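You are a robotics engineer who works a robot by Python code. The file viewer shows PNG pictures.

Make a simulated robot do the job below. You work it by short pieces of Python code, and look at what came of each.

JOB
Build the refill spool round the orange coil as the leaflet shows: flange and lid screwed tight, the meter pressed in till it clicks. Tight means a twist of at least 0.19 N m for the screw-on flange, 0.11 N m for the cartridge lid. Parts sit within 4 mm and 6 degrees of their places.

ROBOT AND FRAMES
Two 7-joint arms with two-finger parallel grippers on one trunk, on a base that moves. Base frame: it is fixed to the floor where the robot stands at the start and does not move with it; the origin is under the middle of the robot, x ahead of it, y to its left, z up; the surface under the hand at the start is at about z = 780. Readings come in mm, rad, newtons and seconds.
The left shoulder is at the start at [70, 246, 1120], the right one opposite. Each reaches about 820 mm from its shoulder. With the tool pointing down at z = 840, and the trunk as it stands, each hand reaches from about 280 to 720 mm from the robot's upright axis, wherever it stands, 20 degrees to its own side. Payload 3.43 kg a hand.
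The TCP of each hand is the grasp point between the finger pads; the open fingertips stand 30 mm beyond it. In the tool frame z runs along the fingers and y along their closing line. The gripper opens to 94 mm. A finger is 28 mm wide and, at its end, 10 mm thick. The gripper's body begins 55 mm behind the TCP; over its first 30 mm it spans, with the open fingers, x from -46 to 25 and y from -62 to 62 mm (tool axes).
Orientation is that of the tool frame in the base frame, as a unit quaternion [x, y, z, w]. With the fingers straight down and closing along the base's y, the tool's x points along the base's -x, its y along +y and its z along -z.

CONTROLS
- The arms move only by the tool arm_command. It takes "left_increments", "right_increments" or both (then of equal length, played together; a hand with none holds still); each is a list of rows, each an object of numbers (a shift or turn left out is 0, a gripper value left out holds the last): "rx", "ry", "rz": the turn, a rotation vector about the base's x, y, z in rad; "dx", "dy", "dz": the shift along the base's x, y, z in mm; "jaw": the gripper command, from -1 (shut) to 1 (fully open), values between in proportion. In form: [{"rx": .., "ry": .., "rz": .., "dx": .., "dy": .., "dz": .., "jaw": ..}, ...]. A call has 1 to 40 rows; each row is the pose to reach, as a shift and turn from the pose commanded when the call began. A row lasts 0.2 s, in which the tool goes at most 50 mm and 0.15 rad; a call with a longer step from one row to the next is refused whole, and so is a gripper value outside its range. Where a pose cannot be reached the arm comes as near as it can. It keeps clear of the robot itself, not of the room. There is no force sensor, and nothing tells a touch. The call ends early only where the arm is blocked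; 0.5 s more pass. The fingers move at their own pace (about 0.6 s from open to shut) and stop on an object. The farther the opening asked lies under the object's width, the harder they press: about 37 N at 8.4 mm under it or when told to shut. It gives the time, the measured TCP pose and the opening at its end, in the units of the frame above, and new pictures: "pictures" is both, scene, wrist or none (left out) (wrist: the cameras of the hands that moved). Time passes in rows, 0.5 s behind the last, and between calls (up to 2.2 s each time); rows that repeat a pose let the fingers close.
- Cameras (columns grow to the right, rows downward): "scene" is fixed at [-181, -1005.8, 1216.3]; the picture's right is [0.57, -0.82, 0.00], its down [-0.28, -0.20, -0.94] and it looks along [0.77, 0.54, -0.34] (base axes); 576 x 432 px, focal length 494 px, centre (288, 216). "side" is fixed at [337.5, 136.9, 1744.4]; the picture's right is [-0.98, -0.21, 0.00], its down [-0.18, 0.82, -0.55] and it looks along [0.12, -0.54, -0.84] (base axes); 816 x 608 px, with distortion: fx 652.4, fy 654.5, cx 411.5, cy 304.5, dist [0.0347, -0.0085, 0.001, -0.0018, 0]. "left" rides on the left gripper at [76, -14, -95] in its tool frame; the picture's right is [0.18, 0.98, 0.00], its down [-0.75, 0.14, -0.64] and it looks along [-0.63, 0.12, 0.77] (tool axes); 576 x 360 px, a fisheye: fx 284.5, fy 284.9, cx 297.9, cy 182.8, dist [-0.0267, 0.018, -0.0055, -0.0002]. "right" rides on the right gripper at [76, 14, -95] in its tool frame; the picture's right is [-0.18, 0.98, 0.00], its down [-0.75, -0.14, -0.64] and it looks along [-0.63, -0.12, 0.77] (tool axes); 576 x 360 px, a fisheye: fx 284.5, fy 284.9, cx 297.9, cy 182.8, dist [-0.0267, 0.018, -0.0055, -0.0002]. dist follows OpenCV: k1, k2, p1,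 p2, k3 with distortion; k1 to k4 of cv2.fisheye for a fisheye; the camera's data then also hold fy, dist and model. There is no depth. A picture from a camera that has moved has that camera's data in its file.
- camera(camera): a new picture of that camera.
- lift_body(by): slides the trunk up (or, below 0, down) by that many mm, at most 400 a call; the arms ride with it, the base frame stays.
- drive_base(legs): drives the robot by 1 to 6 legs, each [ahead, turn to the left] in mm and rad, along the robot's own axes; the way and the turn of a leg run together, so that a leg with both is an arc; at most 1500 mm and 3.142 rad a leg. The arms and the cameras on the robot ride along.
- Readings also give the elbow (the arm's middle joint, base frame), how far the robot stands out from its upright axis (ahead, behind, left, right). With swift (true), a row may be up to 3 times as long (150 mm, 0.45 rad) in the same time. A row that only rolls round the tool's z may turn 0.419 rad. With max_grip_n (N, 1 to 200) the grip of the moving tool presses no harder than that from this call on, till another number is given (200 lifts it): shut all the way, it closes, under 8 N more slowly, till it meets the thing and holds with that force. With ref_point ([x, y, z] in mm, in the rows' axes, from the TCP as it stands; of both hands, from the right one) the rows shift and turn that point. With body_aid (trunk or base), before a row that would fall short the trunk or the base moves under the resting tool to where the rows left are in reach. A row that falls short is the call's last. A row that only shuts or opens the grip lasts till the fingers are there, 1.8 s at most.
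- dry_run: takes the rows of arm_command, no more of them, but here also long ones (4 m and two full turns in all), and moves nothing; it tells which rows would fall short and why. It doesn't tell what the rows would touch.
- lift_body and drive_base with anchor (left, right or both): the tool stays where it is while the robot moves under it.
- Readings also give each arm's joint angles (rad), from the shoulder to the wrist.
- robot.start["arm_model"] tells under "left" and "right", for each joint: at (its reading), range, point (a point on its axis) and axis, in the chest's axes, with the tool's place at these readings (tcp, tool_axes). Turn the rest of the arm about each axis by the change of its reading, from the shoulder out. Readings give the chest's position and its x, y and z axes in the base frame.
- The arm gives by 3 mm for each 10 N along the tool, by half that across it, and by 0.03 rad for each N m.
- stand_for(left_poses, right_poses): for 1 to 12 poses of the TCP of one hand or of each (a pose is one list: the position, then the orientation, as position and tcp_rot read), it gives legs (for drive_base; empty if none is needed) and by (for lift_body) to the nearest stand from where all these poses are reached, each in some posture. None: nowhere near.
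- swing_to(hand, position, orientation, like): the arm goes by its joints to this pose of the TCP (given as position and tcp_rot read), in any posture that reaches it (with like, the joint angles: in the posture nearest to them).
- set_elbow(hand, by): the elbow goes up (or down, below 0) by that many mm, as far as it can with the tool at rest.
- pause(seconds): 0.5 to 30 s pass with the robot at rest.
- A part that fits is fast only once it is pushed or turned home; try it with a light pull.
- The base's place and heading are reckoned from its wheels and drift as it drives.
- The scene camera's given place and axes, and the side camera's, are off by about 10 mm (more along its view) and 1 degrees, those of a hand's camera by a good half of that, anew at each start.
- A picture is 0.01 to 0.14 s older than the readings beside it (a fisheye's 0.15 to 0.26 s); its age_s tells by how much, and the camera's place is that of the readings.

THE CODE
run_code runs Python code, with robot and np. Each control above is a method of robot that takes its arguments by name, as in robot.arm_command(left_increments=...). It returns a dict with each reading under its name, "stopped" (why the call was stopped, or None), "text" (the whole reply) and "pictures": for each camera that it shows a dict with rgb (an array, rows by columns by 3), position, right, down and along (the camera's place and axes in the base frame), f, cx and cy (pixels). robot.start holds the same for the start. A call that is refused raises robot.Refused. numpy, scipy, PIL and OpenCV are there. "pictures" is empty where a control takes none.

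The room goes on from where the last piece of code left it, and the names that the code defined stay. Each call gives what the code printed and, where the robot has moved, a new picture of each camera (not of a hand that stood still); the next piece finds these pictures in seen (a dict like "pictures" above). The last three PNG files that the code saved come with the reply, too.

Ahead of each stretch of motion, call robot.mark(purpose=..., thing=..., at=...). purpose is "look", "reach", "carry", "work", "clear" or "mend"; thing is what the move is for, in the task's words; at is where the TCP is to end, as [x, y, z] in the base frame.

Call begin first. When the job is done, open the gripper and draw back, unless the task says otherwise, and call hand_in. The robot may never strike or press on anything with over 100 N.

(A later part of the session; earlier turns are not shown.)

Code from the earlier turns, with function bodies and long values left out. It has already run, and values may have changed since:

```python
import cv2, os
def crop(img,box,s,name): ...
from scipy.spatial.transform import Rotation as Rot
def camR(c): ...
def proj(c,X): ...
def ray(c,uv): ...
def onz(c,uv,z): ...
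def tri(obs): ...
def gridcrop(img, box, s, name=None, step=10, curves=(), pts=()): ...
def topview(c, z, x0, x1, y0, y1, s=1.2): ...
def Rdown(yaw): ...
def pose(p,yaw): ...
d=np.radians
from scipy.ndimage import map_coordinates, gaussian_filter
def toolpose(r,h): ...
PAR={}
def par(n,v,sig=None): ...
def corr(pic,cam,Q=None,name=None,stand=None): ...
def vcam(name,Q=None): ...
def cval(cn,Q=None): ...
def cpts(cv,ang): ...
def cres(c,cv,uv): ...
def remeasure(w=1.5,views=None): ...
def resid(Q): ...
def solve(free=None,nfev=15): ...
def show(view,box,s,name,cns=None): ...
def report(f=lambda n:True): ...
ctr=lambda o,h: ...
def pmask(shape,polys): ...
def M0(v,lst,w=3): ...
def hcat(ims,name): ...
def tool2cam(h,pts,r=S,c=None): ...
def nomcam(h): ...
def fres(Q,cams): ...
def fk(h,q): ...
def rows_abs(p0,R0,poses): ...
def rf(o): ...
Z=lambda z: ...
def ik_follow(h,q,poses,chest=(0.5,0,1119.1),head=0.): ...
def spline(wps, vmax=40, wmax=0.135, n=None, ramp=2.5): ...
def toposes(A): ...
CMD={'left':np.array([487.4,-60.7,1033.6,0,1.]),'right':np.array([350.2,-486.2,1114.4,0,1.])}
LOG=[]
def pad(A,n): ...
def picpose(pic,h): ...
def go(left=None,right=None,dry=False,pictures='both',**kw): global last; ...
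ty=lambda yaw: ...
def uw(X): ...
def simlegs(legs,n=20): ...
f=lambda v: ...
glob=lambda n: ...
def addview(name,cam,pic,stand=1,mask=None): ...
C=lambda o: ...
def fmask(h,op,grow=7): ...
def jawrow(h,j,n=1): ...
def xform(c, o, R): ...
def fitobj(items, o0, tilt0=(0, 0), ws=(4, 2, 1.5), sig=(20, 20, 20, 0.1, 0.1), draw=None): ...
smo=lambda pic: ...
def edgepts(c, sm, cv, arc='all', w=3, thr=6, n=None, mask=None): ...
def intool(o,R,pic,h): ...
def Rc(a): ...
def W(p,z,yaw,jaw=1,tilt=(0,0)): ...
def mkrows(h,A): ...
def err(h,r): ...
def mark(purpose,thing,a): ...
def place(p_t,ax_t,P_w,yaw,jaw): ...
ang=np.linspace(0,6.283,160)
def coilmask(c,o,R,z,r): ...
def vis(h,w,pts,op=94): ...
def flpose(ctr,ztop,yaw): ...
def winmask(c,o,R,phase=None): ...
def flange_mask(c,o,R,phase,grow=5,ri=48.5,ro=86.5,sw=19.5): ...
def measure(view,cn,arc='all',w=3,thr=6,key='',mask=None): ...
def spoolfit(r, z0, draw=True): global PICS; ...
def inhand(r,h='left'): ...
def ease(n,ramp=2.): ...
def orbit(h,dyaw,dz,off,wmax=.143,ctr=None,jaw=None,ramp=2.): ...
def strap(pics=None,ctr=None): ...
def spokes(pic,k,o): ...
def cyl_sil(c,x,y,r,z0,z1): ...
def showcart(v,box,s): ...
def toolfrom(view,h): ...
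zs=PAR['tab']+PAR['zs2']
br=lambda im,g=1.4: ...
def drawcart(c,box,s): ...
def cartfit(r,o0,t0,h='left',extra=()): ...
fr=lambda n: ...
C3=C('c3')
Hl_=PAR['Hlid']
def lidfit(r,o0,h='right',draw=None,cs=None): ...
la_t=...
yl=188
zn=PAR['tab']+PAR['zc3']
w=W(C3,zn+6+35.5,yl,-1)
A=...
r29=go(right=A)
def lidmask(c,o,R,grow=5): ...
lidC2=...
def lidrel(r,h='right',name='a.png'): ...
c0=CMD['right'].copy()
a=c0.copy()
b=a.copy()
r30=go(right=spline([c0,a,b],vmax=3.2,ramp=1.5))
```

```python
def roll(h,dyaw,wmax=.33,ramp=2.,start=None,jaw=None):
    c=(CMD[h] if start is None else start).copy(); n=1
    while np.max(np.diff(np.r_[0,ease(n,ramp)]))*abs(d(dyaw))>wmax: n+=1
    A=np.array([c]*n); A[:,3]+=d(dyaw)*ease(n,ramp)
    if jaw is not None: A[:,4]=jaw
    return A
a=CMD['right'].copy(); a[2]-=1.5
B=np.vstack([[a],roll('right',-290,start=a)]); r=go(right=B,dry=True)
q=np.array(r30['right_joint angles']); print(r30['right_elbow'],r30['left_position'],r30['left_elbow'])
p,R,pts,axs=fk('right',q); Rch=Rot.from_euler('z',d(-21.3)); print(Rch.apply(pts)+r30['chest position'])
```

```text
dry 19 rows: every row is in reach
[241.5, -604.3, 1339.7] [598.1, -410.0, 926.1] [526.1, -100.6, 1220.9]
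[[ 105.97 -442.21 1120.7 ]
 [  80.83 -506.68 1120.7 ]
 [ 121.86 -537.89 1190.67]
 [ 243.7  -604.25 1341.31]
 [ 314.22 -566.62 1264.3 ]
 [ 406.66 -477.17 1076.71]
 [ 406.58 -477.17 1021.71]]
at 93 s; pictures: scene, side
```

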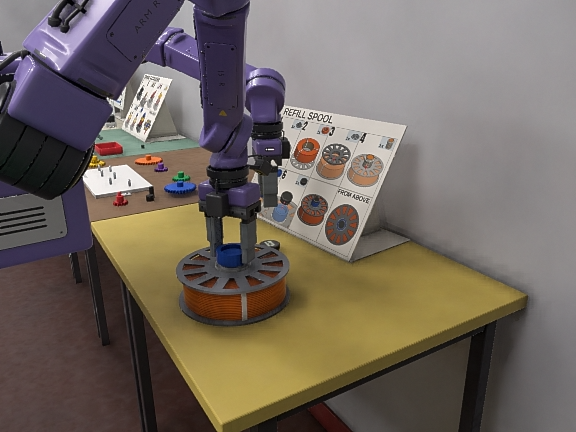

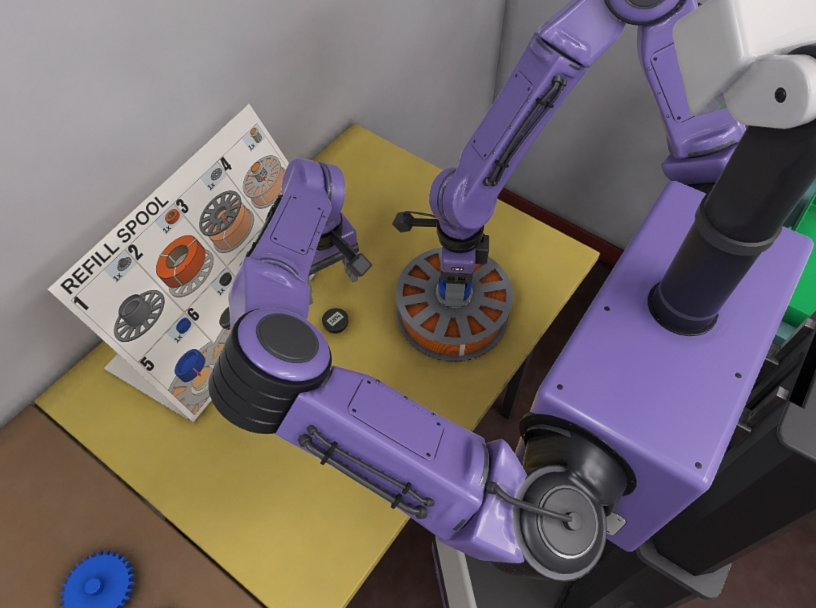

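```python
B=np.vstack([[a],roll('right',-290,wmax=.27,start=a)])
mark('work','cartridge lid',B[-1]); r31=go(right=B); print(r31['text'])
v,vc,R=lidrel(r31)
gridcrop(br(r31['pictures']['scene']['rgb']),(200,225,265,285),12,'b.png')
```

```text
t 97.9 rows 22 stopped None chest [103.1, -251.6, 1119.5]
right: cmd [ 404.94 -477.92  881.08] yaw -102.0 | dp [ 1.56 -0.08  3.82] drot(mrad) [-1.55 -1.26  6.87] open 54.9 q [2.724, -0.23, 0.408, 2.231, 0.202, -0.508, 1.929]
    by camera data: dp [-1.12  0.26  2.2 ] drot [-0.2  -0.97  5.33]
clock: 97.9
left_position: [598.0, -409.8, 926.1]
left_tcp_rot: [0.381, 0.924, 0.002, 0.003]
left_opening: 70.6
left_joint angles: [1.99, 0.258, 1.031, 1.513, 1.614, 1.431, -2.901]
left_elbow: [526.1, -100.6, 1220.9]
right_position: [406.5, -478.0, 884.9]
right_tcp_rot: [0.775, 0.632, 0.0, 0.001]
right_opening: 54.9
right_joint angles: [2.724, -0.23, 0.408, 2.231, 0.202, -0.508, 1.929]
right_elbow: [238.4, -484.7, 1363.7]
right joints allow a turn about the tool's z of: [0.349, -6.283]
trunk travel left (down, up): [-700.0, 140.0]
robot x, y, heading: [102.3, -249.6, -0.374]
stands out: [575.0, 272.0, 371.0, 311.0]
chest position: [103.1, -251.6, 1119.5]
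chest axes: [[0.9315, -0.3638, 0.0009], [0.3638, 0.9315, -0.0003], [-0.0007, 0.0006, 1.0]]
obj [ 403.72 -478.25  868.77] tilt mrad [-3.84  2.58] ± [0.07 0.09 0.15] [3.83 4.68] res [(41, -0.01, 0.06), (38, 0.04, 0.16), (37, -0.03, 0.27), (45, 0.02, 0.24)]
  in tool [-0.6   0.02 14.51] axis [   4.29    2.74 -999.99]
obj [ 403.7  -479.24  840.45] tilt mrad [0.73 0.02] ± [0.22 0.26 0.14] [2.69 2.68] res [(37, -0.01, 0.07)]
obj [ 404.11 -477.25  845.08] tilt mrad [-0.07  0.02] ± [0.13 0.1  0.2 ] [1. 1.] res [(46, 0.05, 0.32)]
lid top over flange [ 0.03  0.99 28.32] lid bottom [-0.03  0.91  7.32] collar [0.42 1.99 4.63] lid tilt [-3.84  2.58  0.  ]
at 98 s; pictures: scene, right, side, a.png, b.png
```

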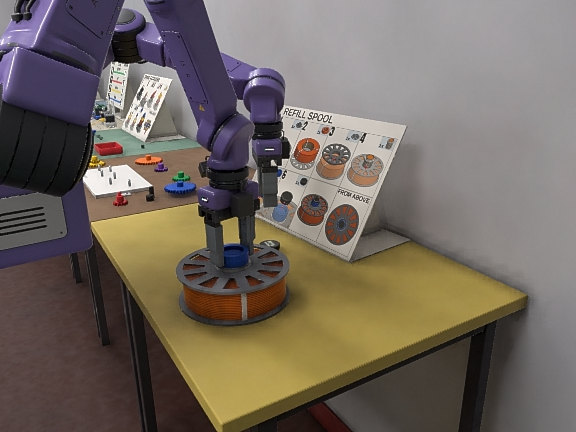

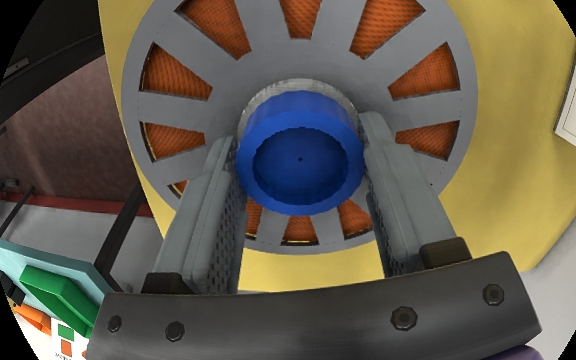

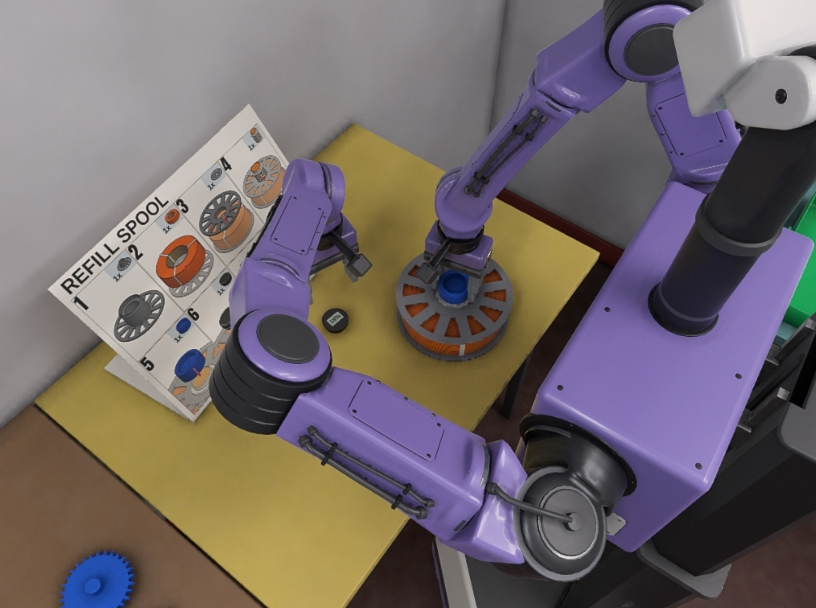

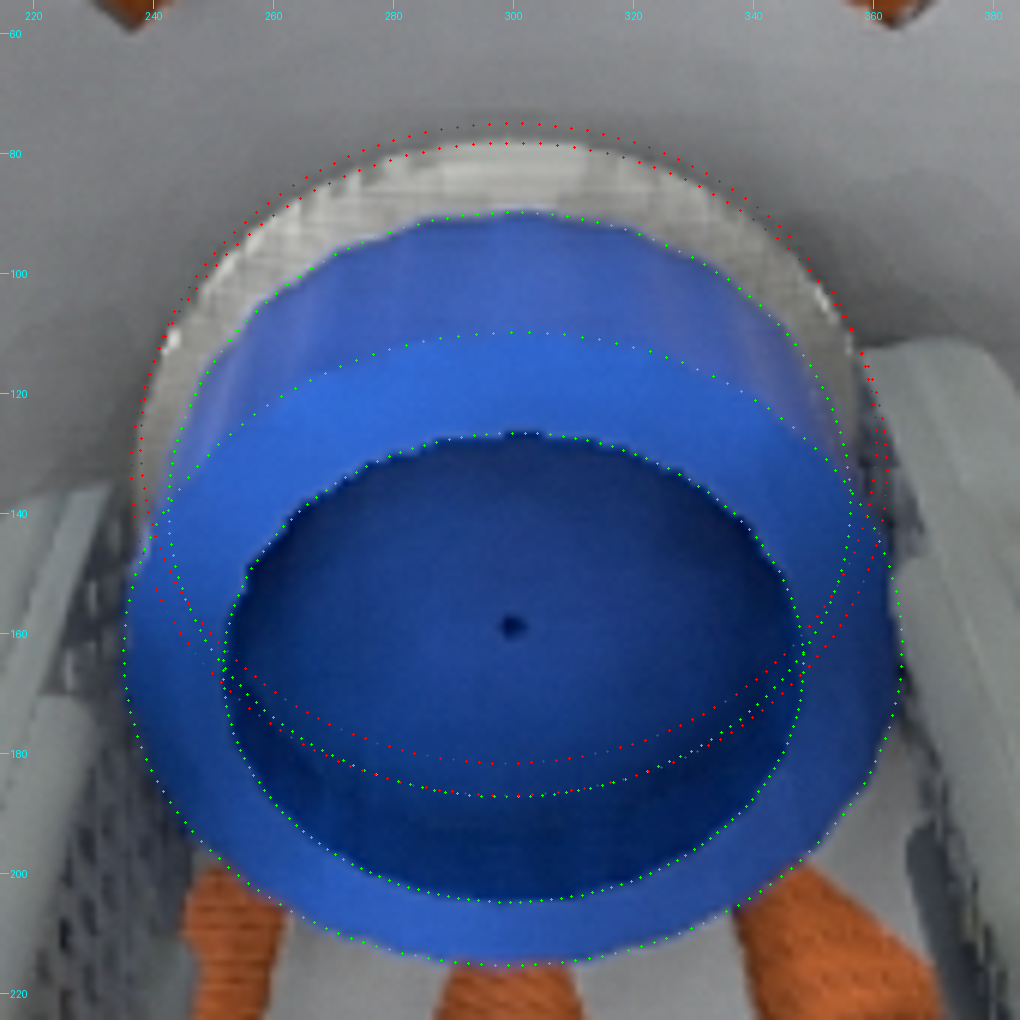

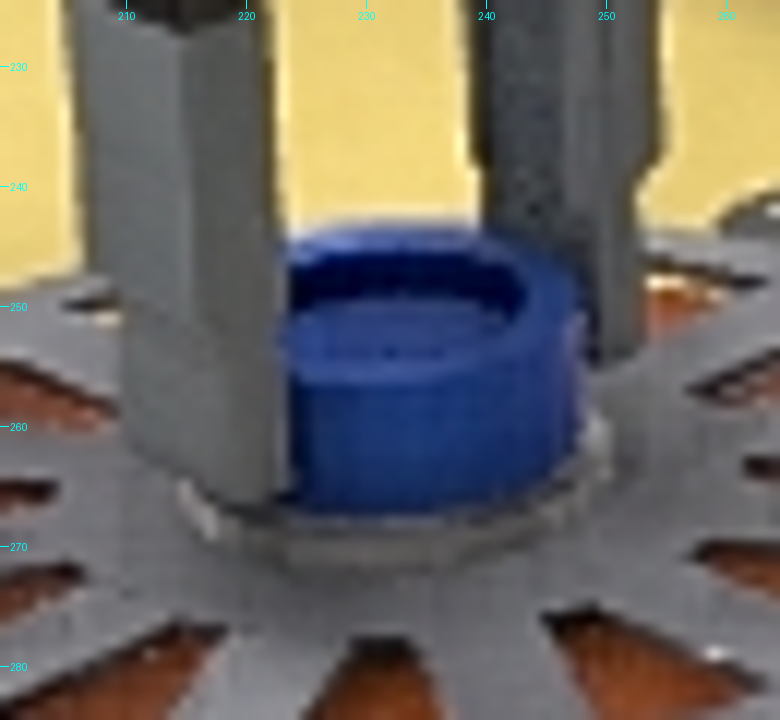

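```python
a=CMD['right'].copy(); a1=a.copy(); a1[2]-=2; a[2]-=4
B=np.vstack([[a1,a],roll('right',-12,wmax=.07,ramp=1,start=a)]); go(right=B,dry=True)
mark('work','cartridge lid',B[-1]); r32=go(right=B)
v,vc,R=lidrel(r32)
def winphase(r,h='right'):
    # window phase of the top flange in the tool's frame, from the hand camera
    pic=r['pictures'][h]; c=corr(pic,h); sm=smo(pic); m=fmask(h,r[h+'_opening'],9); pt,Rt=picpose(pic,h)
    import io,contextlib
    with contextlib.redirect_stdout(io.StringIO()):
        of,_=fitobj([(c,sm,m,[(0,PAR['Rf'],'all')])],C('s3')+Z(zs),sig=(3,3,3,.001,.001),ws=(4,2,1.5))
    a0=np.arctan2(c['position'][1]-of[1],c['position'][0]-of[0]); a=a0+np.radians(np.arange(-90,90,.1)); z=0
    for rr in(66,70,74,78):
        uv=proj(c,cpts((*of,rr),a)); s=np.stack([map_coordinates(sm[...,i],[uv[:,1],uv[:,0]],order=1) for i in range(3)],1)
        v=np.clip((s[:,0]-s[:,2])/(s.sum(1)+1)/.3,0,1); ok=(uv[:,1]>3); 
        sel=(abs(a-a0)>d(30))&(abs(a-a0)<d(90)); z=z+((v-v[sel].mean())*np.exp(12j*a))[sel].sum()
    ph=np.degrees(np.angle(z))/12; yaw=np.degrees(np.arctan2(*(-Rt.apply([1,0,0]))[1::-1]))
    print('window phase (base)',round(ph,3),'tool yaw by data',round(yaw,3),'tool yaw - phase',round((yaw-ph)%30,3),'cmd',np.degrees(CMD[h][3])%30); return (yaw-ph)%30
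winphase(r30); winphase(r31); winphase(r32)
```

```text
dry 6 rows: every row is in reach
t 99.4 rows 6 stopped None chest [102.4, -251.9, 1119.3]
right: cmd [ 404.94 -477.92  877.08] yaw -114.0 | dp [ 1.66 -0.08  7.62] drot(mrad) [-2.27 -3.86 12.99] open 54.9 q [2.723, -0.237, 0.408, 2.229, 0.211, -0.506, 2.128]
    by camera data: dp [ 1.62 -0.34  7.52] drot [-1.97 -0.49 10.21]
obj [ 406.34 -478.86  870.08] tilt mrad [-5.39  4.36] ± [0.07 0.09 0.15] [4.08 4.44] res [(41, -0.03, 0.12), (38, 0.04, 0.16), (37, 0.0, 0.27), (45, 0.0, 0.25)]
  in tool [-0.61  0.02 14.52] axis [   5.07    3.1  -999.98]
obj [ 406.16 -479.89  841.94] tilt mrad [0.21 0.44] ± [0.23 0.23 0.14] [2.6  2.69] res [(37, -0.01, 0.09)]
obj [ 406.93 -477.97  846.56] tilt mrad [-0.07  0.03] ± [0.13 0.11 0.2 ] [1. 1.] res [(45, 0.12, 0.37)]
lid top over flange [ 0.18  1.03 28.15] lid bottom [0.09 0.92 7.14] collar [0.78 1.92 4.63] lid tilt [-5.39  4.36  0.  ]
window phase (base) 8.709 tool yaw by data -172.001 tool yaw - phase 29.29 cmd 5.999999999999986
window phase (base) 7.495 tool yaw by data -101.694 tool yaw - phase 10.811 cmd 5.999999999999986
window phase (base) 7.502 tool yaw by data -113.415 tool yaw - phase 29.083 cmd 5.999999999999986
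at 99 s; pictures: scene, right, side, a.png
```

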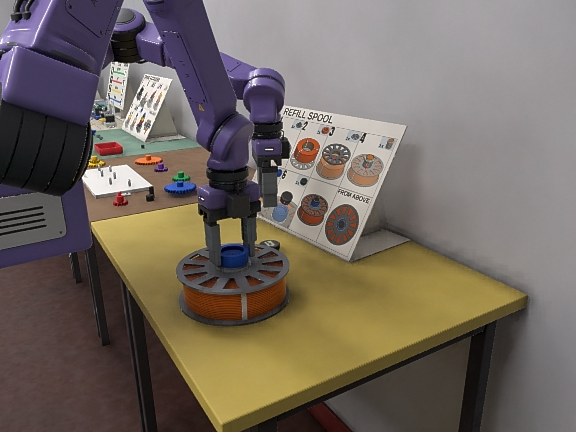

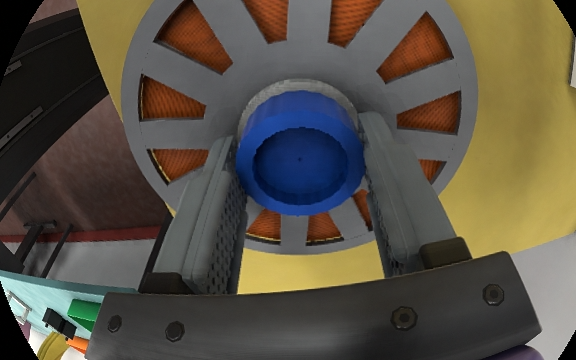

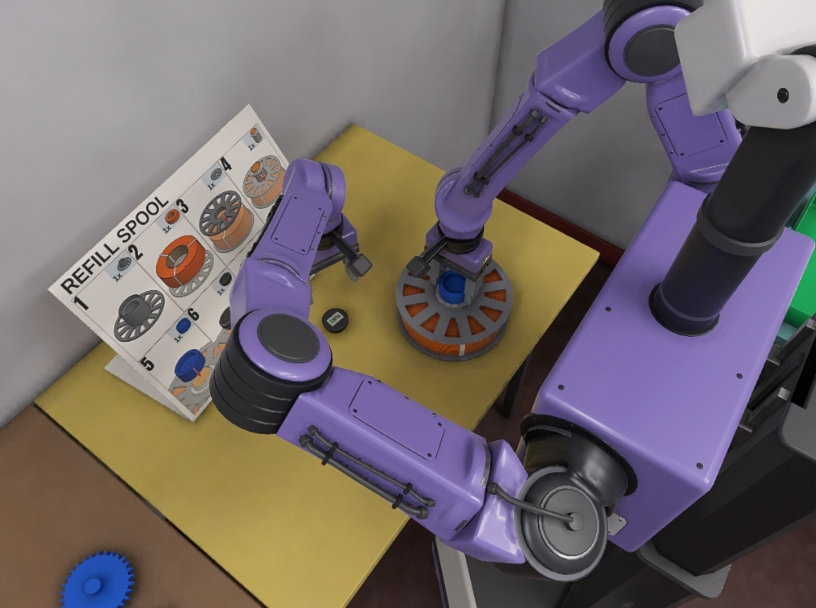

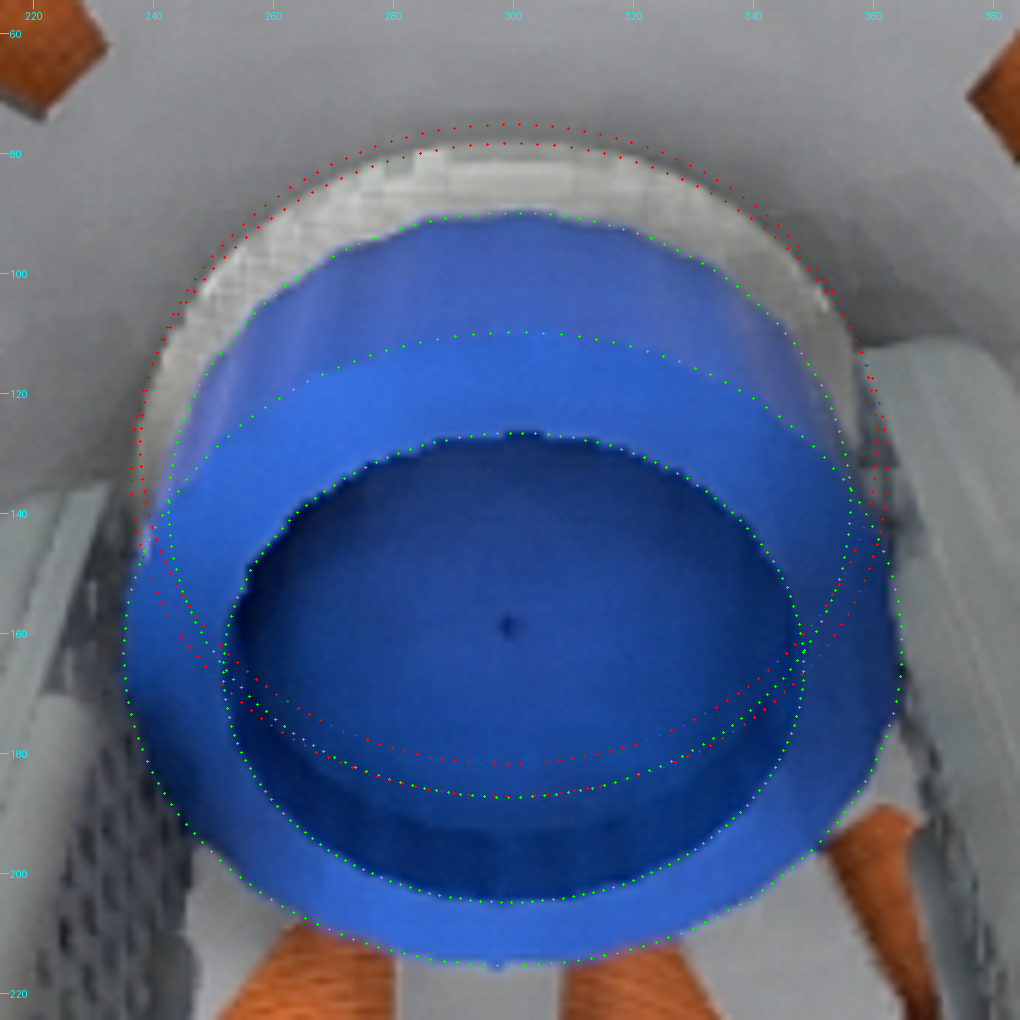

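```python
a=CMD['right'].copy(); a[2]+=6.6; a[3]+=d(.4); a1=(a+CMD['right'])/2; a2=a.copy(); a2[4]=.5
B=np.vstack([[a1,a,a2],roll('right',280,wmax=.38,start=a2)]); go(right=B,dry=True)
mark('work','cartridge lid',B[-1]); r33=go(right=B); print([l for l in r33['text'].split('\n') if 'allow' in l])
v,vc,R=lidrel(r33); winphase(r33)
```

```text
dry 18 rows: every row is in reach
t 103.7 rows 18 stopped None chest [105.1, -253.0, 1121.2]
right: cmd [ 404.94 -477.92  883.68] yaw 166.4 | dp [ 1.46 -0.38  1.42] drot(mrad) [ 2.22  1.75 10.97] open 71.0 q [2.084, 0.606, 0.939, 2.232, -1.058, -1.264, -1.485]
    by camera data: dp [-0.66  0.47  0.51] drot [2.99 1.37 8.33]
["right joints allow a turn about the tool's z of: [5.411, -1.745]"]
obj [ 404.08 -477.64  869.45] tilt mrad [3.62 3.59] ± [0.09 0.08 0.14] [4.89 3.72] res [(51, -0.05, 0.08), (38, 0.09, 0.14), (34, -0.05, 0.22), (45, 0.01, 0.23)]
  in tool [-0.11  0.27 14.74] axis [    2.29     0.12 -1000.  ]
obj [ 403.83 -478.31  841.31] tilt mrad [ 0.65 -0.17] ± [0.25 0.21 0.14] [2.69 2.64] res [(38, 0.02, 0.07)]
obj [ 403.96 -477.58  846.06] tilt mrad [-0.   -0.05] ± [0.11 0.15 0.2 ] [1. 1.] res [(44, -0.17, 0.54)]
lid top over flange [ 0.25  0.67 28.13] lid bottom [0.18 0.75 7.13] collar [0.13 0.73 4.74] lid tilt [3.62 3.59 0.  ]
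window phase (base) 9.114 tool yaw by data 166.877 tool yaw - phase 7.763 cmd 16.399999999999977
at 104 s; pictures: scene, right, side, a.png
```

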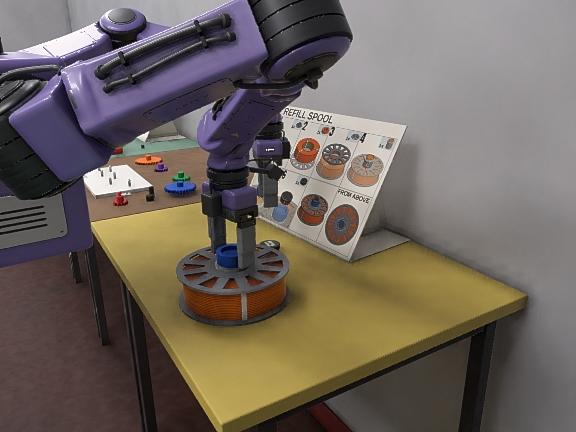

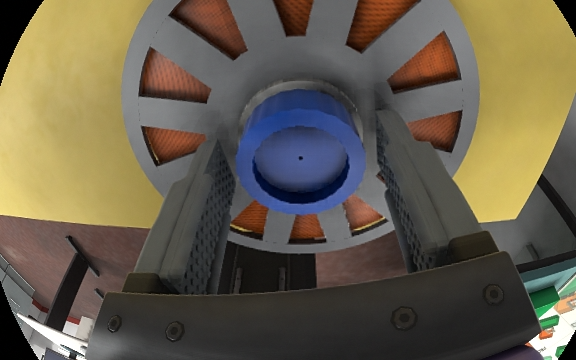

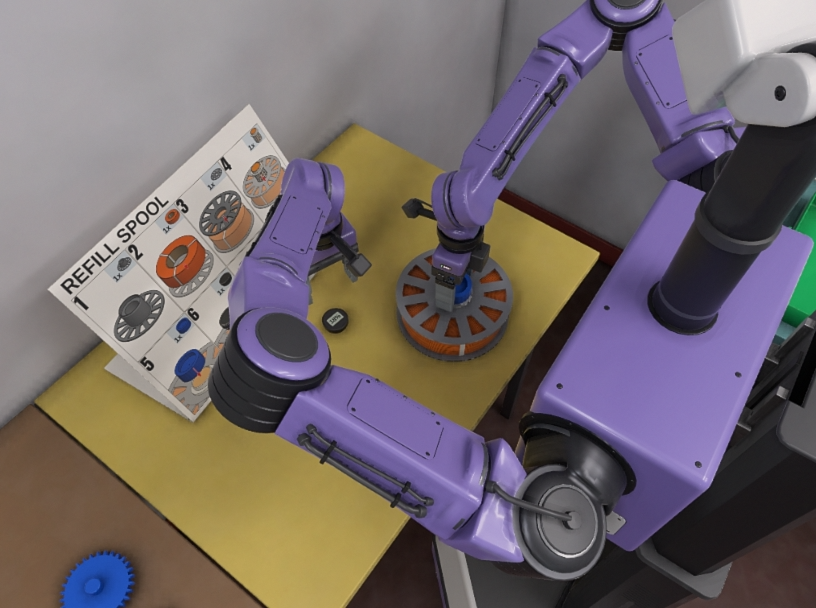

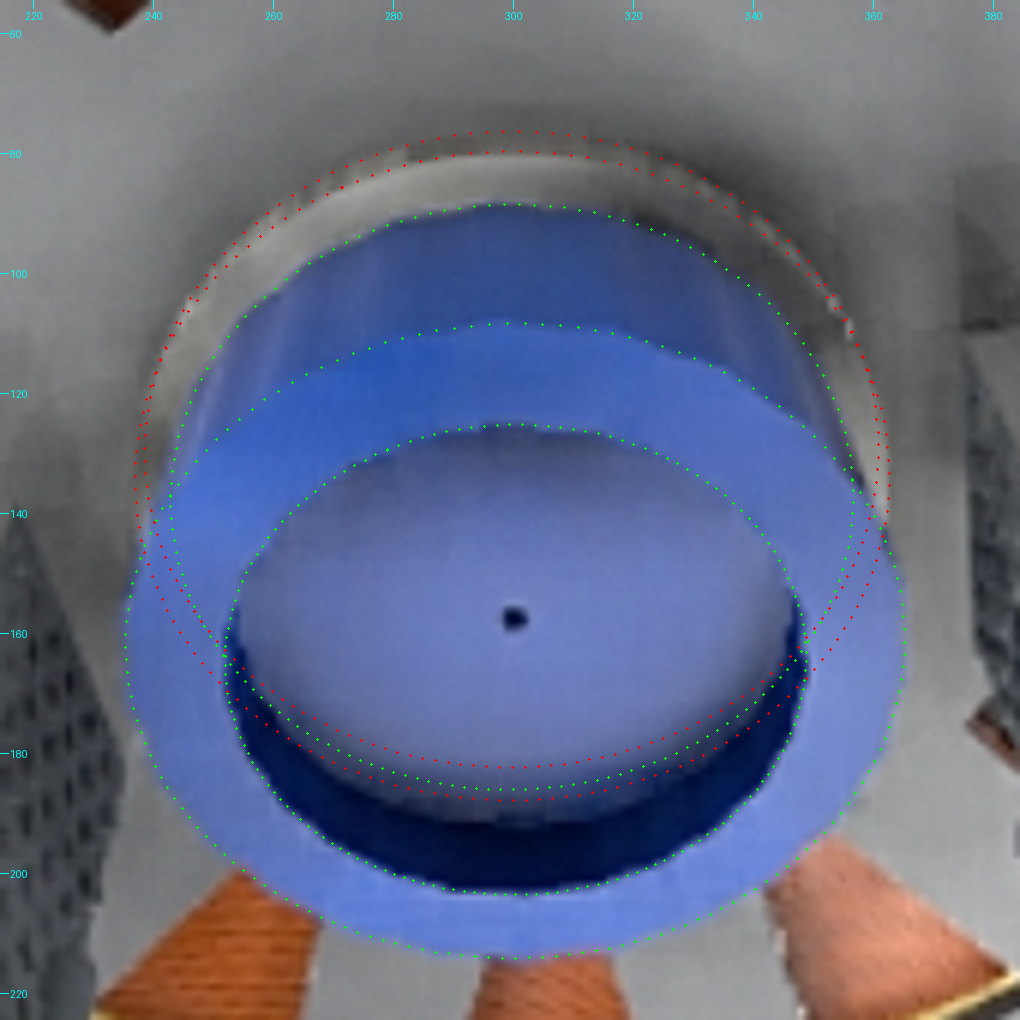

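```python
r34=go(right=jawrow('right',-1),pictures='wrist'); v,vc,R=lidrel(r34); rise=max(0,v[2]-28.13)
a=CMD['right'].copy(); a[2]-=4.2+rise; a1=(a+CMD['right'])/2
B=np.vstack([[a1,a],roll('right',-170,wmax=.27,start=a)]); go(right=B,dry=True)
mark('work','cartridge lid',B[-1]); r35=go(right=B); print([l for l in r35['text'].split('\n') if 'allow' in l])
v,vc,R=lidrel(r35); winphase(r35)
gridcrop(br(r35['pictures']['scene']['rgb']),(200,225,265,285),12,'b.png')
```

```text
t 104.6 rows 1 stopped None chest [105.1, -253.0, 1121.2]
right: cmd [ 404.94 -477.92  883.68] yaw 166.4 | dp [ 1.76 -0.48  1.22] drot(mrad) [0.24 1.99 2.8 ] open 54.6 q [2.086, 0.604, 0.937, 2.231, -1.056, -1.262, -1.482]
    by camera data: dp [-0.1   0.14 -0.19] drot [3.29 1.25 3.49]
obj [ 404.47 -477.64  868.88] tilt mrad [3.86 3.91] ± [0.09 0.09 0.15] [5.34 3.67] res [(40, -0.04, 0.08), (38, 0.05, 0.21), (30, -0.01, 0.27), (40, 0.01, 0.24)]
  in tool [-0.35 -0.01 14.61] axis [    2.71    -0.05 -1000.  ]
obj [ 404.21 -478.46  840.79] tilt mrad [ 0.77 -0.34] ± [0.26 0.22 0.13] [2.69 2.64] res [(38, 0.01, 0.09)]
obj [ 404.3  -478.19  845.53] tilt mrad [ 0.01 -0.05] ± [0.12 0.15 0.2 ] [1. 1.] res [(41, -0.08, 0.56)]
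lid top over flange [ 0.26  0.82 28.09] lid bottom [0.18 0.9  7.09] collar [0.09 0.27 4.74] lid tilt [3.86 3.91 0.  ]
dry 15 rows: every row is in reach
t 108.1 rows 15 stopped None chest [103.5, -252.7, 1119.5]
right: cmd [ 404.94 -477.92  879.48] yaw -3.6 | dp [0.06 0.72 3.02] drot(mrad) [-2.06 -1.94 10.84] open 54.6 q [2.522, 0.15, 0.552, 2.231, -0.66, -0.679, 0.997]
    by camera data: dp [0.51 0.52 2.67] drot [-0.94 -3.13  8.61]
["right joints allow a turn about the tool's z of: [2.443, -4.712]"]
obj [ 405.87 -477.44  867.52] tilt mrad [-2.3 -6.1] ± [0.09 0.07 0.15] [4.87 3.73] res [(40, -0.0, 0.22), (38, 0.02, 0.21), (37, 0.01, 0.24), (45, 0.0, 0.25)]
  in tool [-0.38 -0.   14.64] axis [   3.03    1.21 -999.99]
obj [ 405.88 -478.32  840.82] tilt mrad [-0.04 -0.5 ] ± [0.27 0.21 0.13] [2.64 2.65] res [(37, 0.01, 0.06)]
obj [ 405.98 -477.68  845.55] tilt mrad [0.   0.04] ± [0.1  0.14 0.2 ] [1. 1.] res [(37, -0.03, 0.24)]
lid top over flange [-0.    0.88 26.7 ] lid bottom [0.12 0.83 5.69] collar [0.1  0.64 4.73] lid tilt [-2.3 -6.1  0. ]
window phase (base) 7.616 tool yaw by data -3.106 tool yaw - phase 19.278 cmd 26.39999999999997
at 108 s; pictures: scene, right, side, a.png, b.png
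```

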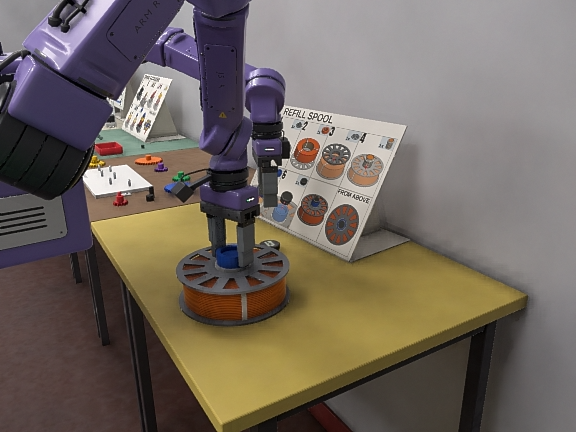

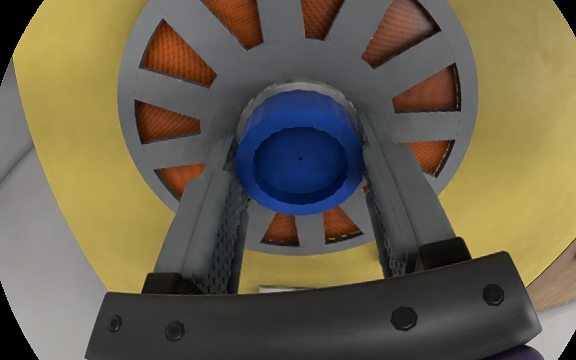

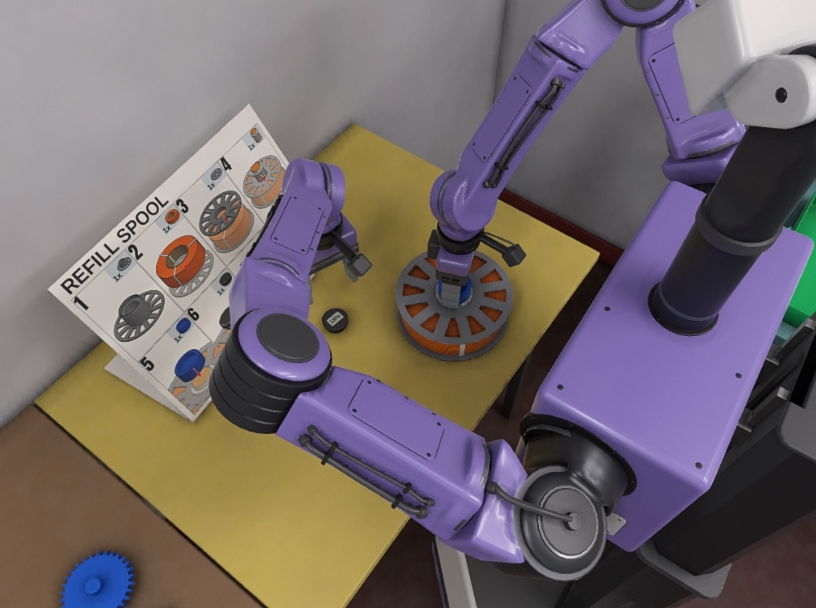

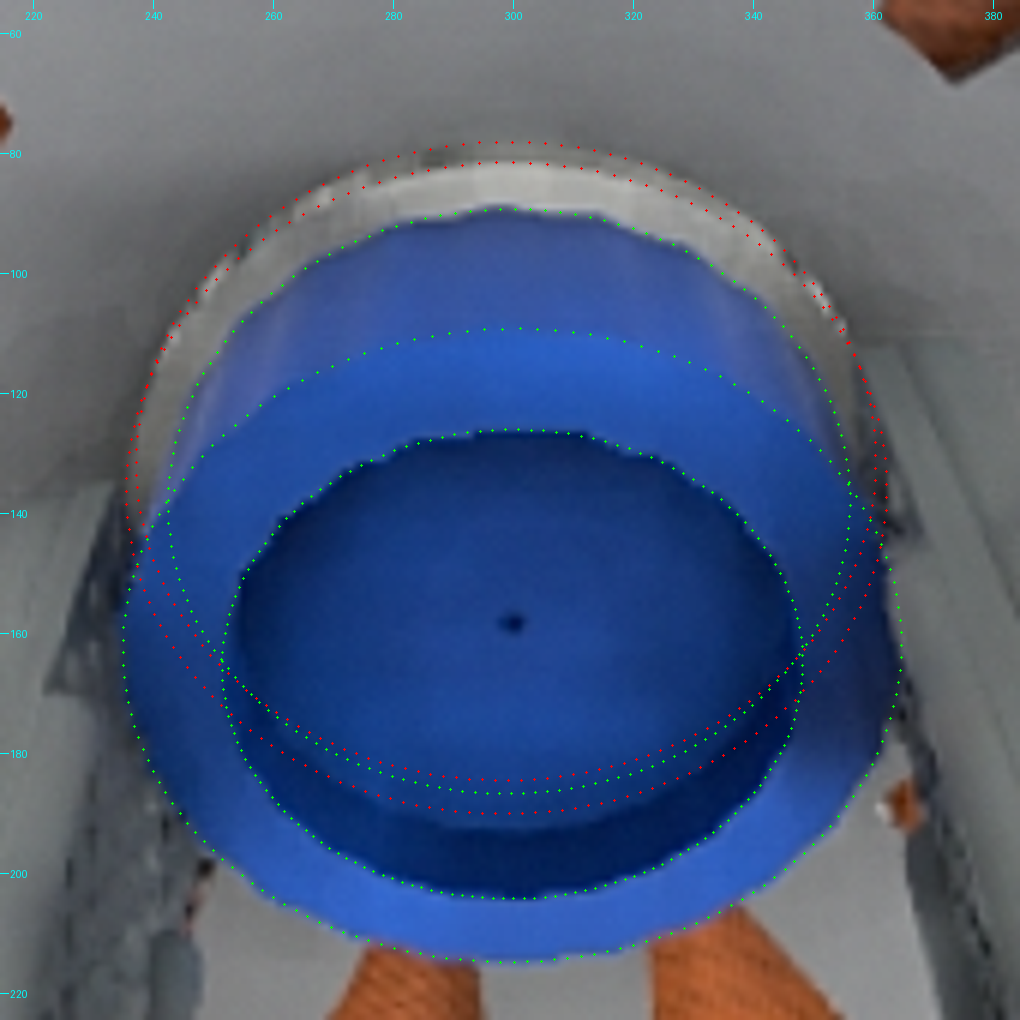

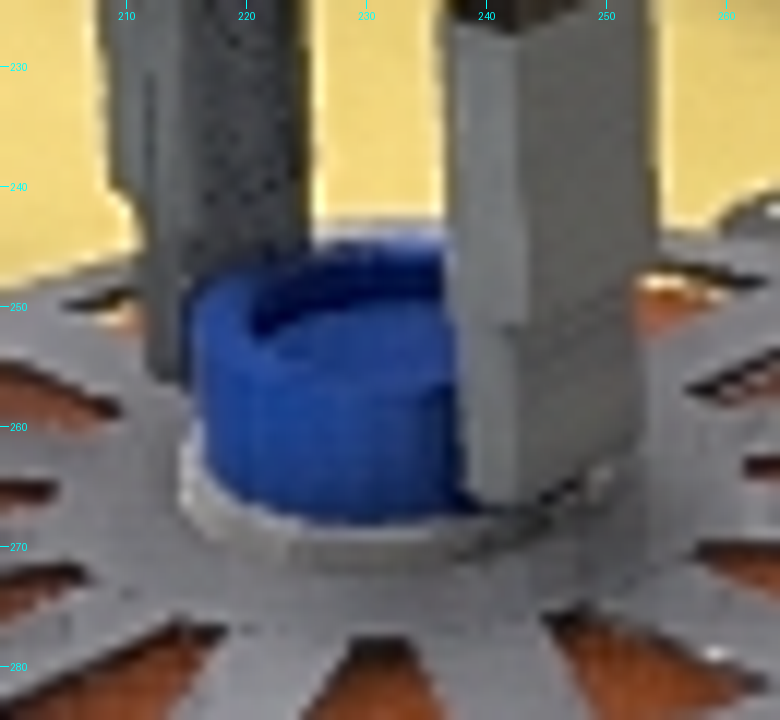

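```python
a=CMD['right'].copy(); a[2]-=3.5
B=np.vstack([[a],roll('right',-85,wmax=.2,start=a)]); go(right=B,dry=True)
mark('work','cartridge lid',B[-1]); r36=go(right=B); print([l for l in r36['text'].split('\n') if 'allow' in l])
v,vc,R=lidrel(r36); winphase(r36)
gridcrop(br(r36['pictures']['scene']['rgb']),(200,225,265,285),12,'b.png')
strap({k:r36['pictures']['scene'] if k!='side' else robot.camera(camera='side')['pictures']['side'] for k in('scene','right','side')})
```

```text
dry 11 rows: every row is in reach
t 110.8 rows 11 stopped None chest [103.2, -252.4, 1119.8]
right: cmd [ 404.94 -477.92  875.98] yaw -88.6 | dp [0.66 0.32 5.82] drot(mrad) [-1.43  1.4  12.34] open 54.6 q [2.667, -0.129, 0.44, 2.227, -0.087, -0.511, 1.937]
    by camera data: dp [ 0.71 -0.26  5.53] drot [-2.72  0.56  9.48]
["right joints allow a turn about the tool's z of: [0.873, -6.109]"]
obj [ 405.65 -478.57  866.93] tilt mrad [-4.85  1.22] ± [0.07 0.09 0.15] [3.65 4.85] res [(40, 0.02, 0.12), (38, -0.05, 0.19), (37, 0.0, 0.24), (45, 0.01, 0.24)]
  in tool [-0.35  0.   14.58] axis [    2.1      0.74 -1000.  ]
obj [ 405.57 -479.66  840.75] tilt mrad [0.08 0.27] ± [0.2  0.26 0.13] [2.63 2.63] res [(37, -0.01, 0.06)]
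obj [ 405.73 -478.69  845.5 ] tilt mrad [ 0.06 -0.  ] ± [0.16 0.11 0.2 ] [1. 1.] res [(30, -0.18, 0.41)]
lid top over flange [ 0.08  1.09 26.18] lid bottom [0.06 0.99 5.18] collar [0.16 0.97 4.75] lid tilt [-4.85  1.22  0.  ]
window phase (base) 8.4 tool yaw by data -88.057 tool yaw - phase 23.543 cmd 1.399999999999963
straps [('scene', [-129.2]), ('right', [-130.0, -24.6]), ('side', [28.4, 111.5, 159.7])]
at 111 s; pictures: scene, right, side, a.png, b.png
```

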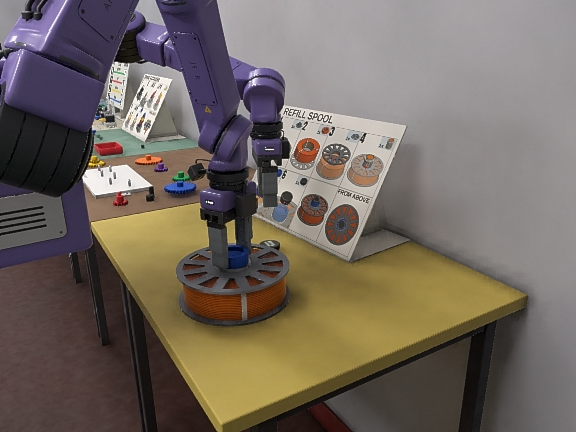

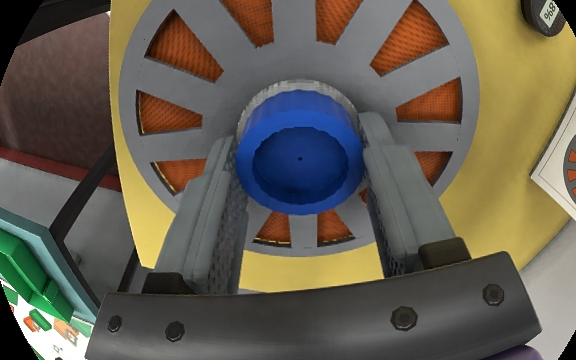

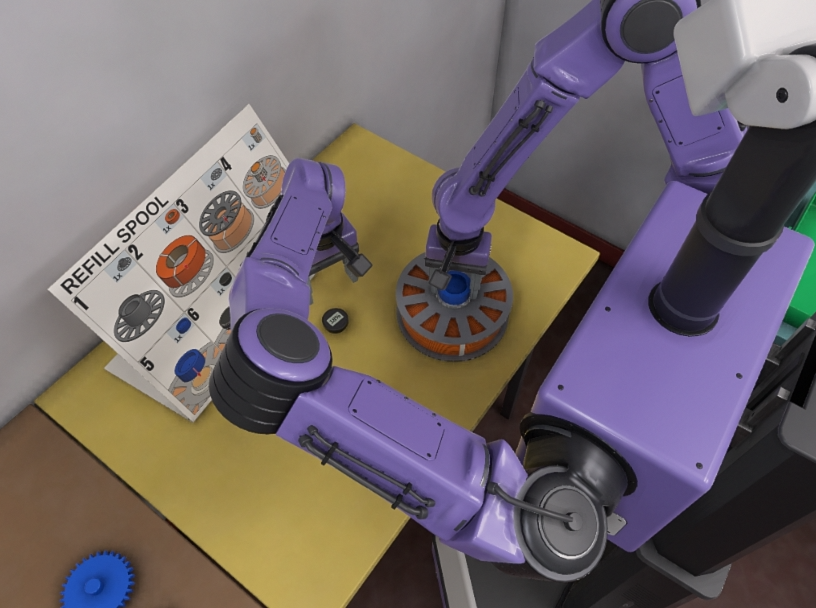

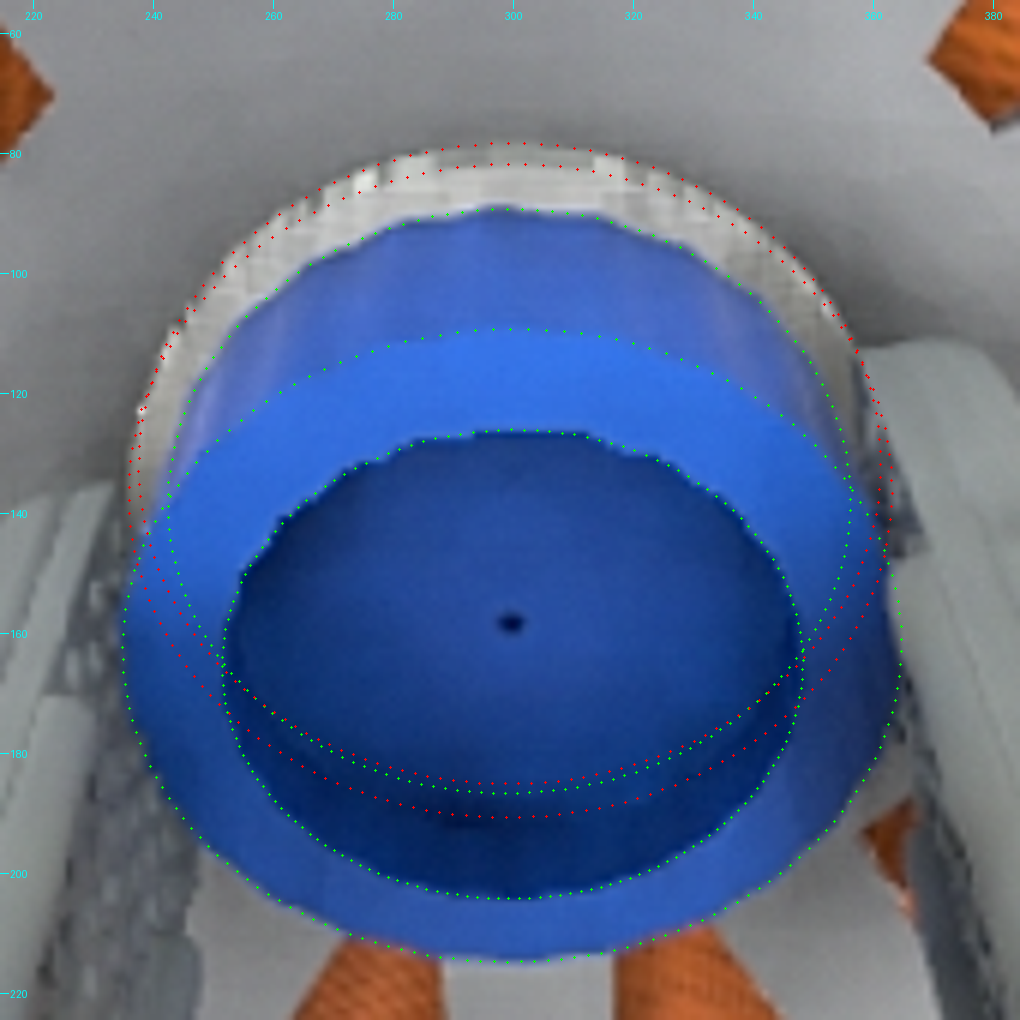

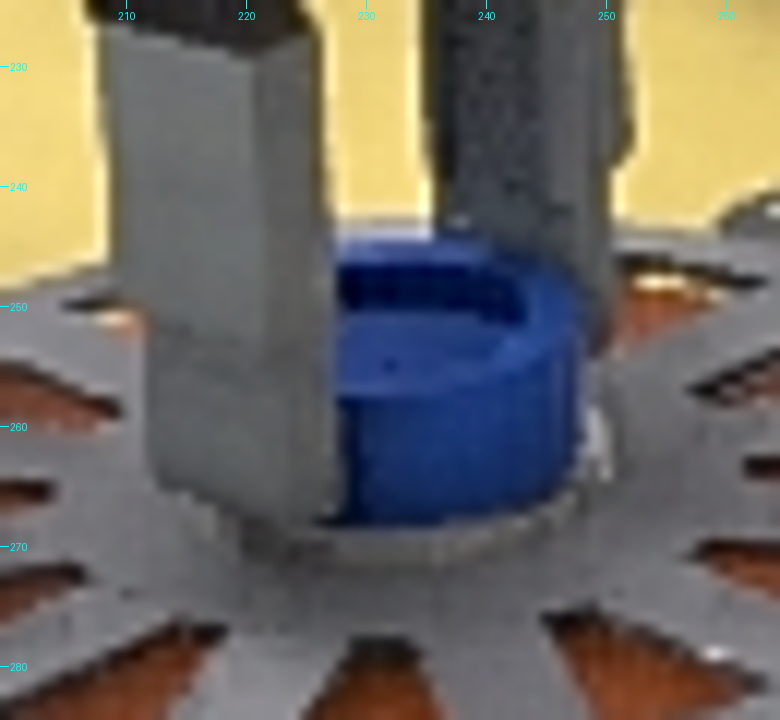

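```python
def lagnow(h='right',pic=None):
    pic=pic or robot.camera(camera=h)['pictures'][h]; p,R=picpose(pic,h); print('settled dp',p-CMD[h][:3],'drot',(R*Rc(CMD[h]).inv()).as_rotvec()*1000); return pic
pic=lagnow(); rr=dict(r36); rr['pictures']={'right':pic}; winphase(rr); winphase(r36)
rc=robot.camera(camera='right'); print(rc['text'])
for r_,c_ in LOG[-8:]:
    q=r_['right_joint angles']; print(r_['clock'],np.degrees(c_['right'][3]).round(1),c_['right'][2].round(1),q)
```

```text
settled dp [ 0.71 -0.26  5.53] drot [-2.72  0.56  9.48]
window phase (base) 8.4 tool yaw by data -88.057 tool yaw - phase 23.543 cmd 1.399999999999963
window phase (base) 8.4 tool yaw by data -88.057 tool yaw - phase 23.543 cmd 1.399999999999963
taken
91.6 188.0 896.6 [2.552, 0.185, 0.572, 2.236, -0.627, -0.737, -2.34]
93.0 188.0 882.6 [2.525, 0.164, 0.56, 2.231, -0.656, -0.7, -2.334]
97.9 -102.0 881.1 [2.724, -0.23, 0.408, 2.231, 0.202, -0.508, 1.929]
99.4 -114.0 877.1 [2.723, -0.237, 0.408, 2.229, 0.211, -0.506, 2.128]
103.7 166.4 883.7 [2.084, 0.606, 0.939, 2.232, -1.058, -1.264, -1.485]
104.6 166.4 883.7 [2.086, 0.604, 0.937, 2.231, -1.056, -1.262, -1.482]
108.1 -3.6 879.5 [2.522, 0.15, 0.552, 2.231, -0.66, -0.679, 0.997]
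110.8 -88.6 876.0 [2.667, -0.129, 0.44, 2.227, -0.087, -0.511, 1.937]
at 111 s; pictures: none, as the robot has not moved
```

```python
c0=CMD['right'].copy(); a=c0.copy(); a[2]-=7
pre=np.array([c0+(a-c0)*k for k in(.33,.67,1)])
B=np.vstack([pre,roll('right',-15,wmax=.06,ramp=1,start=a)]); go(right=B,dry=True)
mark('work','cartridge lid',B[-1]); r37=go(right=B)
v,vc,R=lidrel(r37); winphase(r37)
strap({k:r37['pictures']['scene'] if k!='side' else robot.camera(camera='side')['pictures']['side'] for k in('scene','right','side')})
```

```text
dry 9 rows: every row is in reach
t 113.2 rows 9 stopped None chest [102.0, -250.9, 1120.5]
right: cmd [ 404.94 -477.92  868.98] yaw -103.6 | dp [ 0.96  0.62 12.02] drot(mrad) [  2.37 -15.95  19.17] open 54.6 q [2.684, -0.175, 0.422, 2.232, 0.031, -0.478, 2.073]
    by camera data: dp [ 0.64  0.11 11.19] drot [  0.07 -14.11  19.51]
obj [ 405.78 -478.52  866.65] tilt mrad [-2.69  5.76] ± [0.07 0.09 0.15] [3.78 4.66] res [(40, -0.01, 0.16), (38, 0.04, 0.21), (37, 0.0, 0.27), (45, -0.0, 0.24)]
  in tool [-0.69  0.16 13.53] axis [   7.12   18.77 -999.8 ]
obj [ 405.25 -480.03  840.49] tilt mrad [0.53 0.33] ± [0.22 0.24 0.14] [2.61 2.66] res [(37, 0.01, 0.06)]
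obj [ 405.65 -478.7   845.22] tilt mrad [ 0.04 -0.01] ± [0.15 0.1  0.2 ] [1. 1.] res [(31, 0.02, 0.18)]
lid top over flange [ 0.53  1.51 26.16] lid bottom [0.41 1.46 5.15] collar [0.4  1.33 4.73] lid tilt [-2.69  5.76  0.  ]
window phase (base) 8.523 tool yaw by data -102.481 tool yaw - phase 8.996 cmd 16.399999999999963
straps [('scene', [-129.2]), ('right', [-130.0, -24.7]), ('side', [28.4, 111.5, 159.6])]
at 113 s; pictures: scene, right, side, a.png
```

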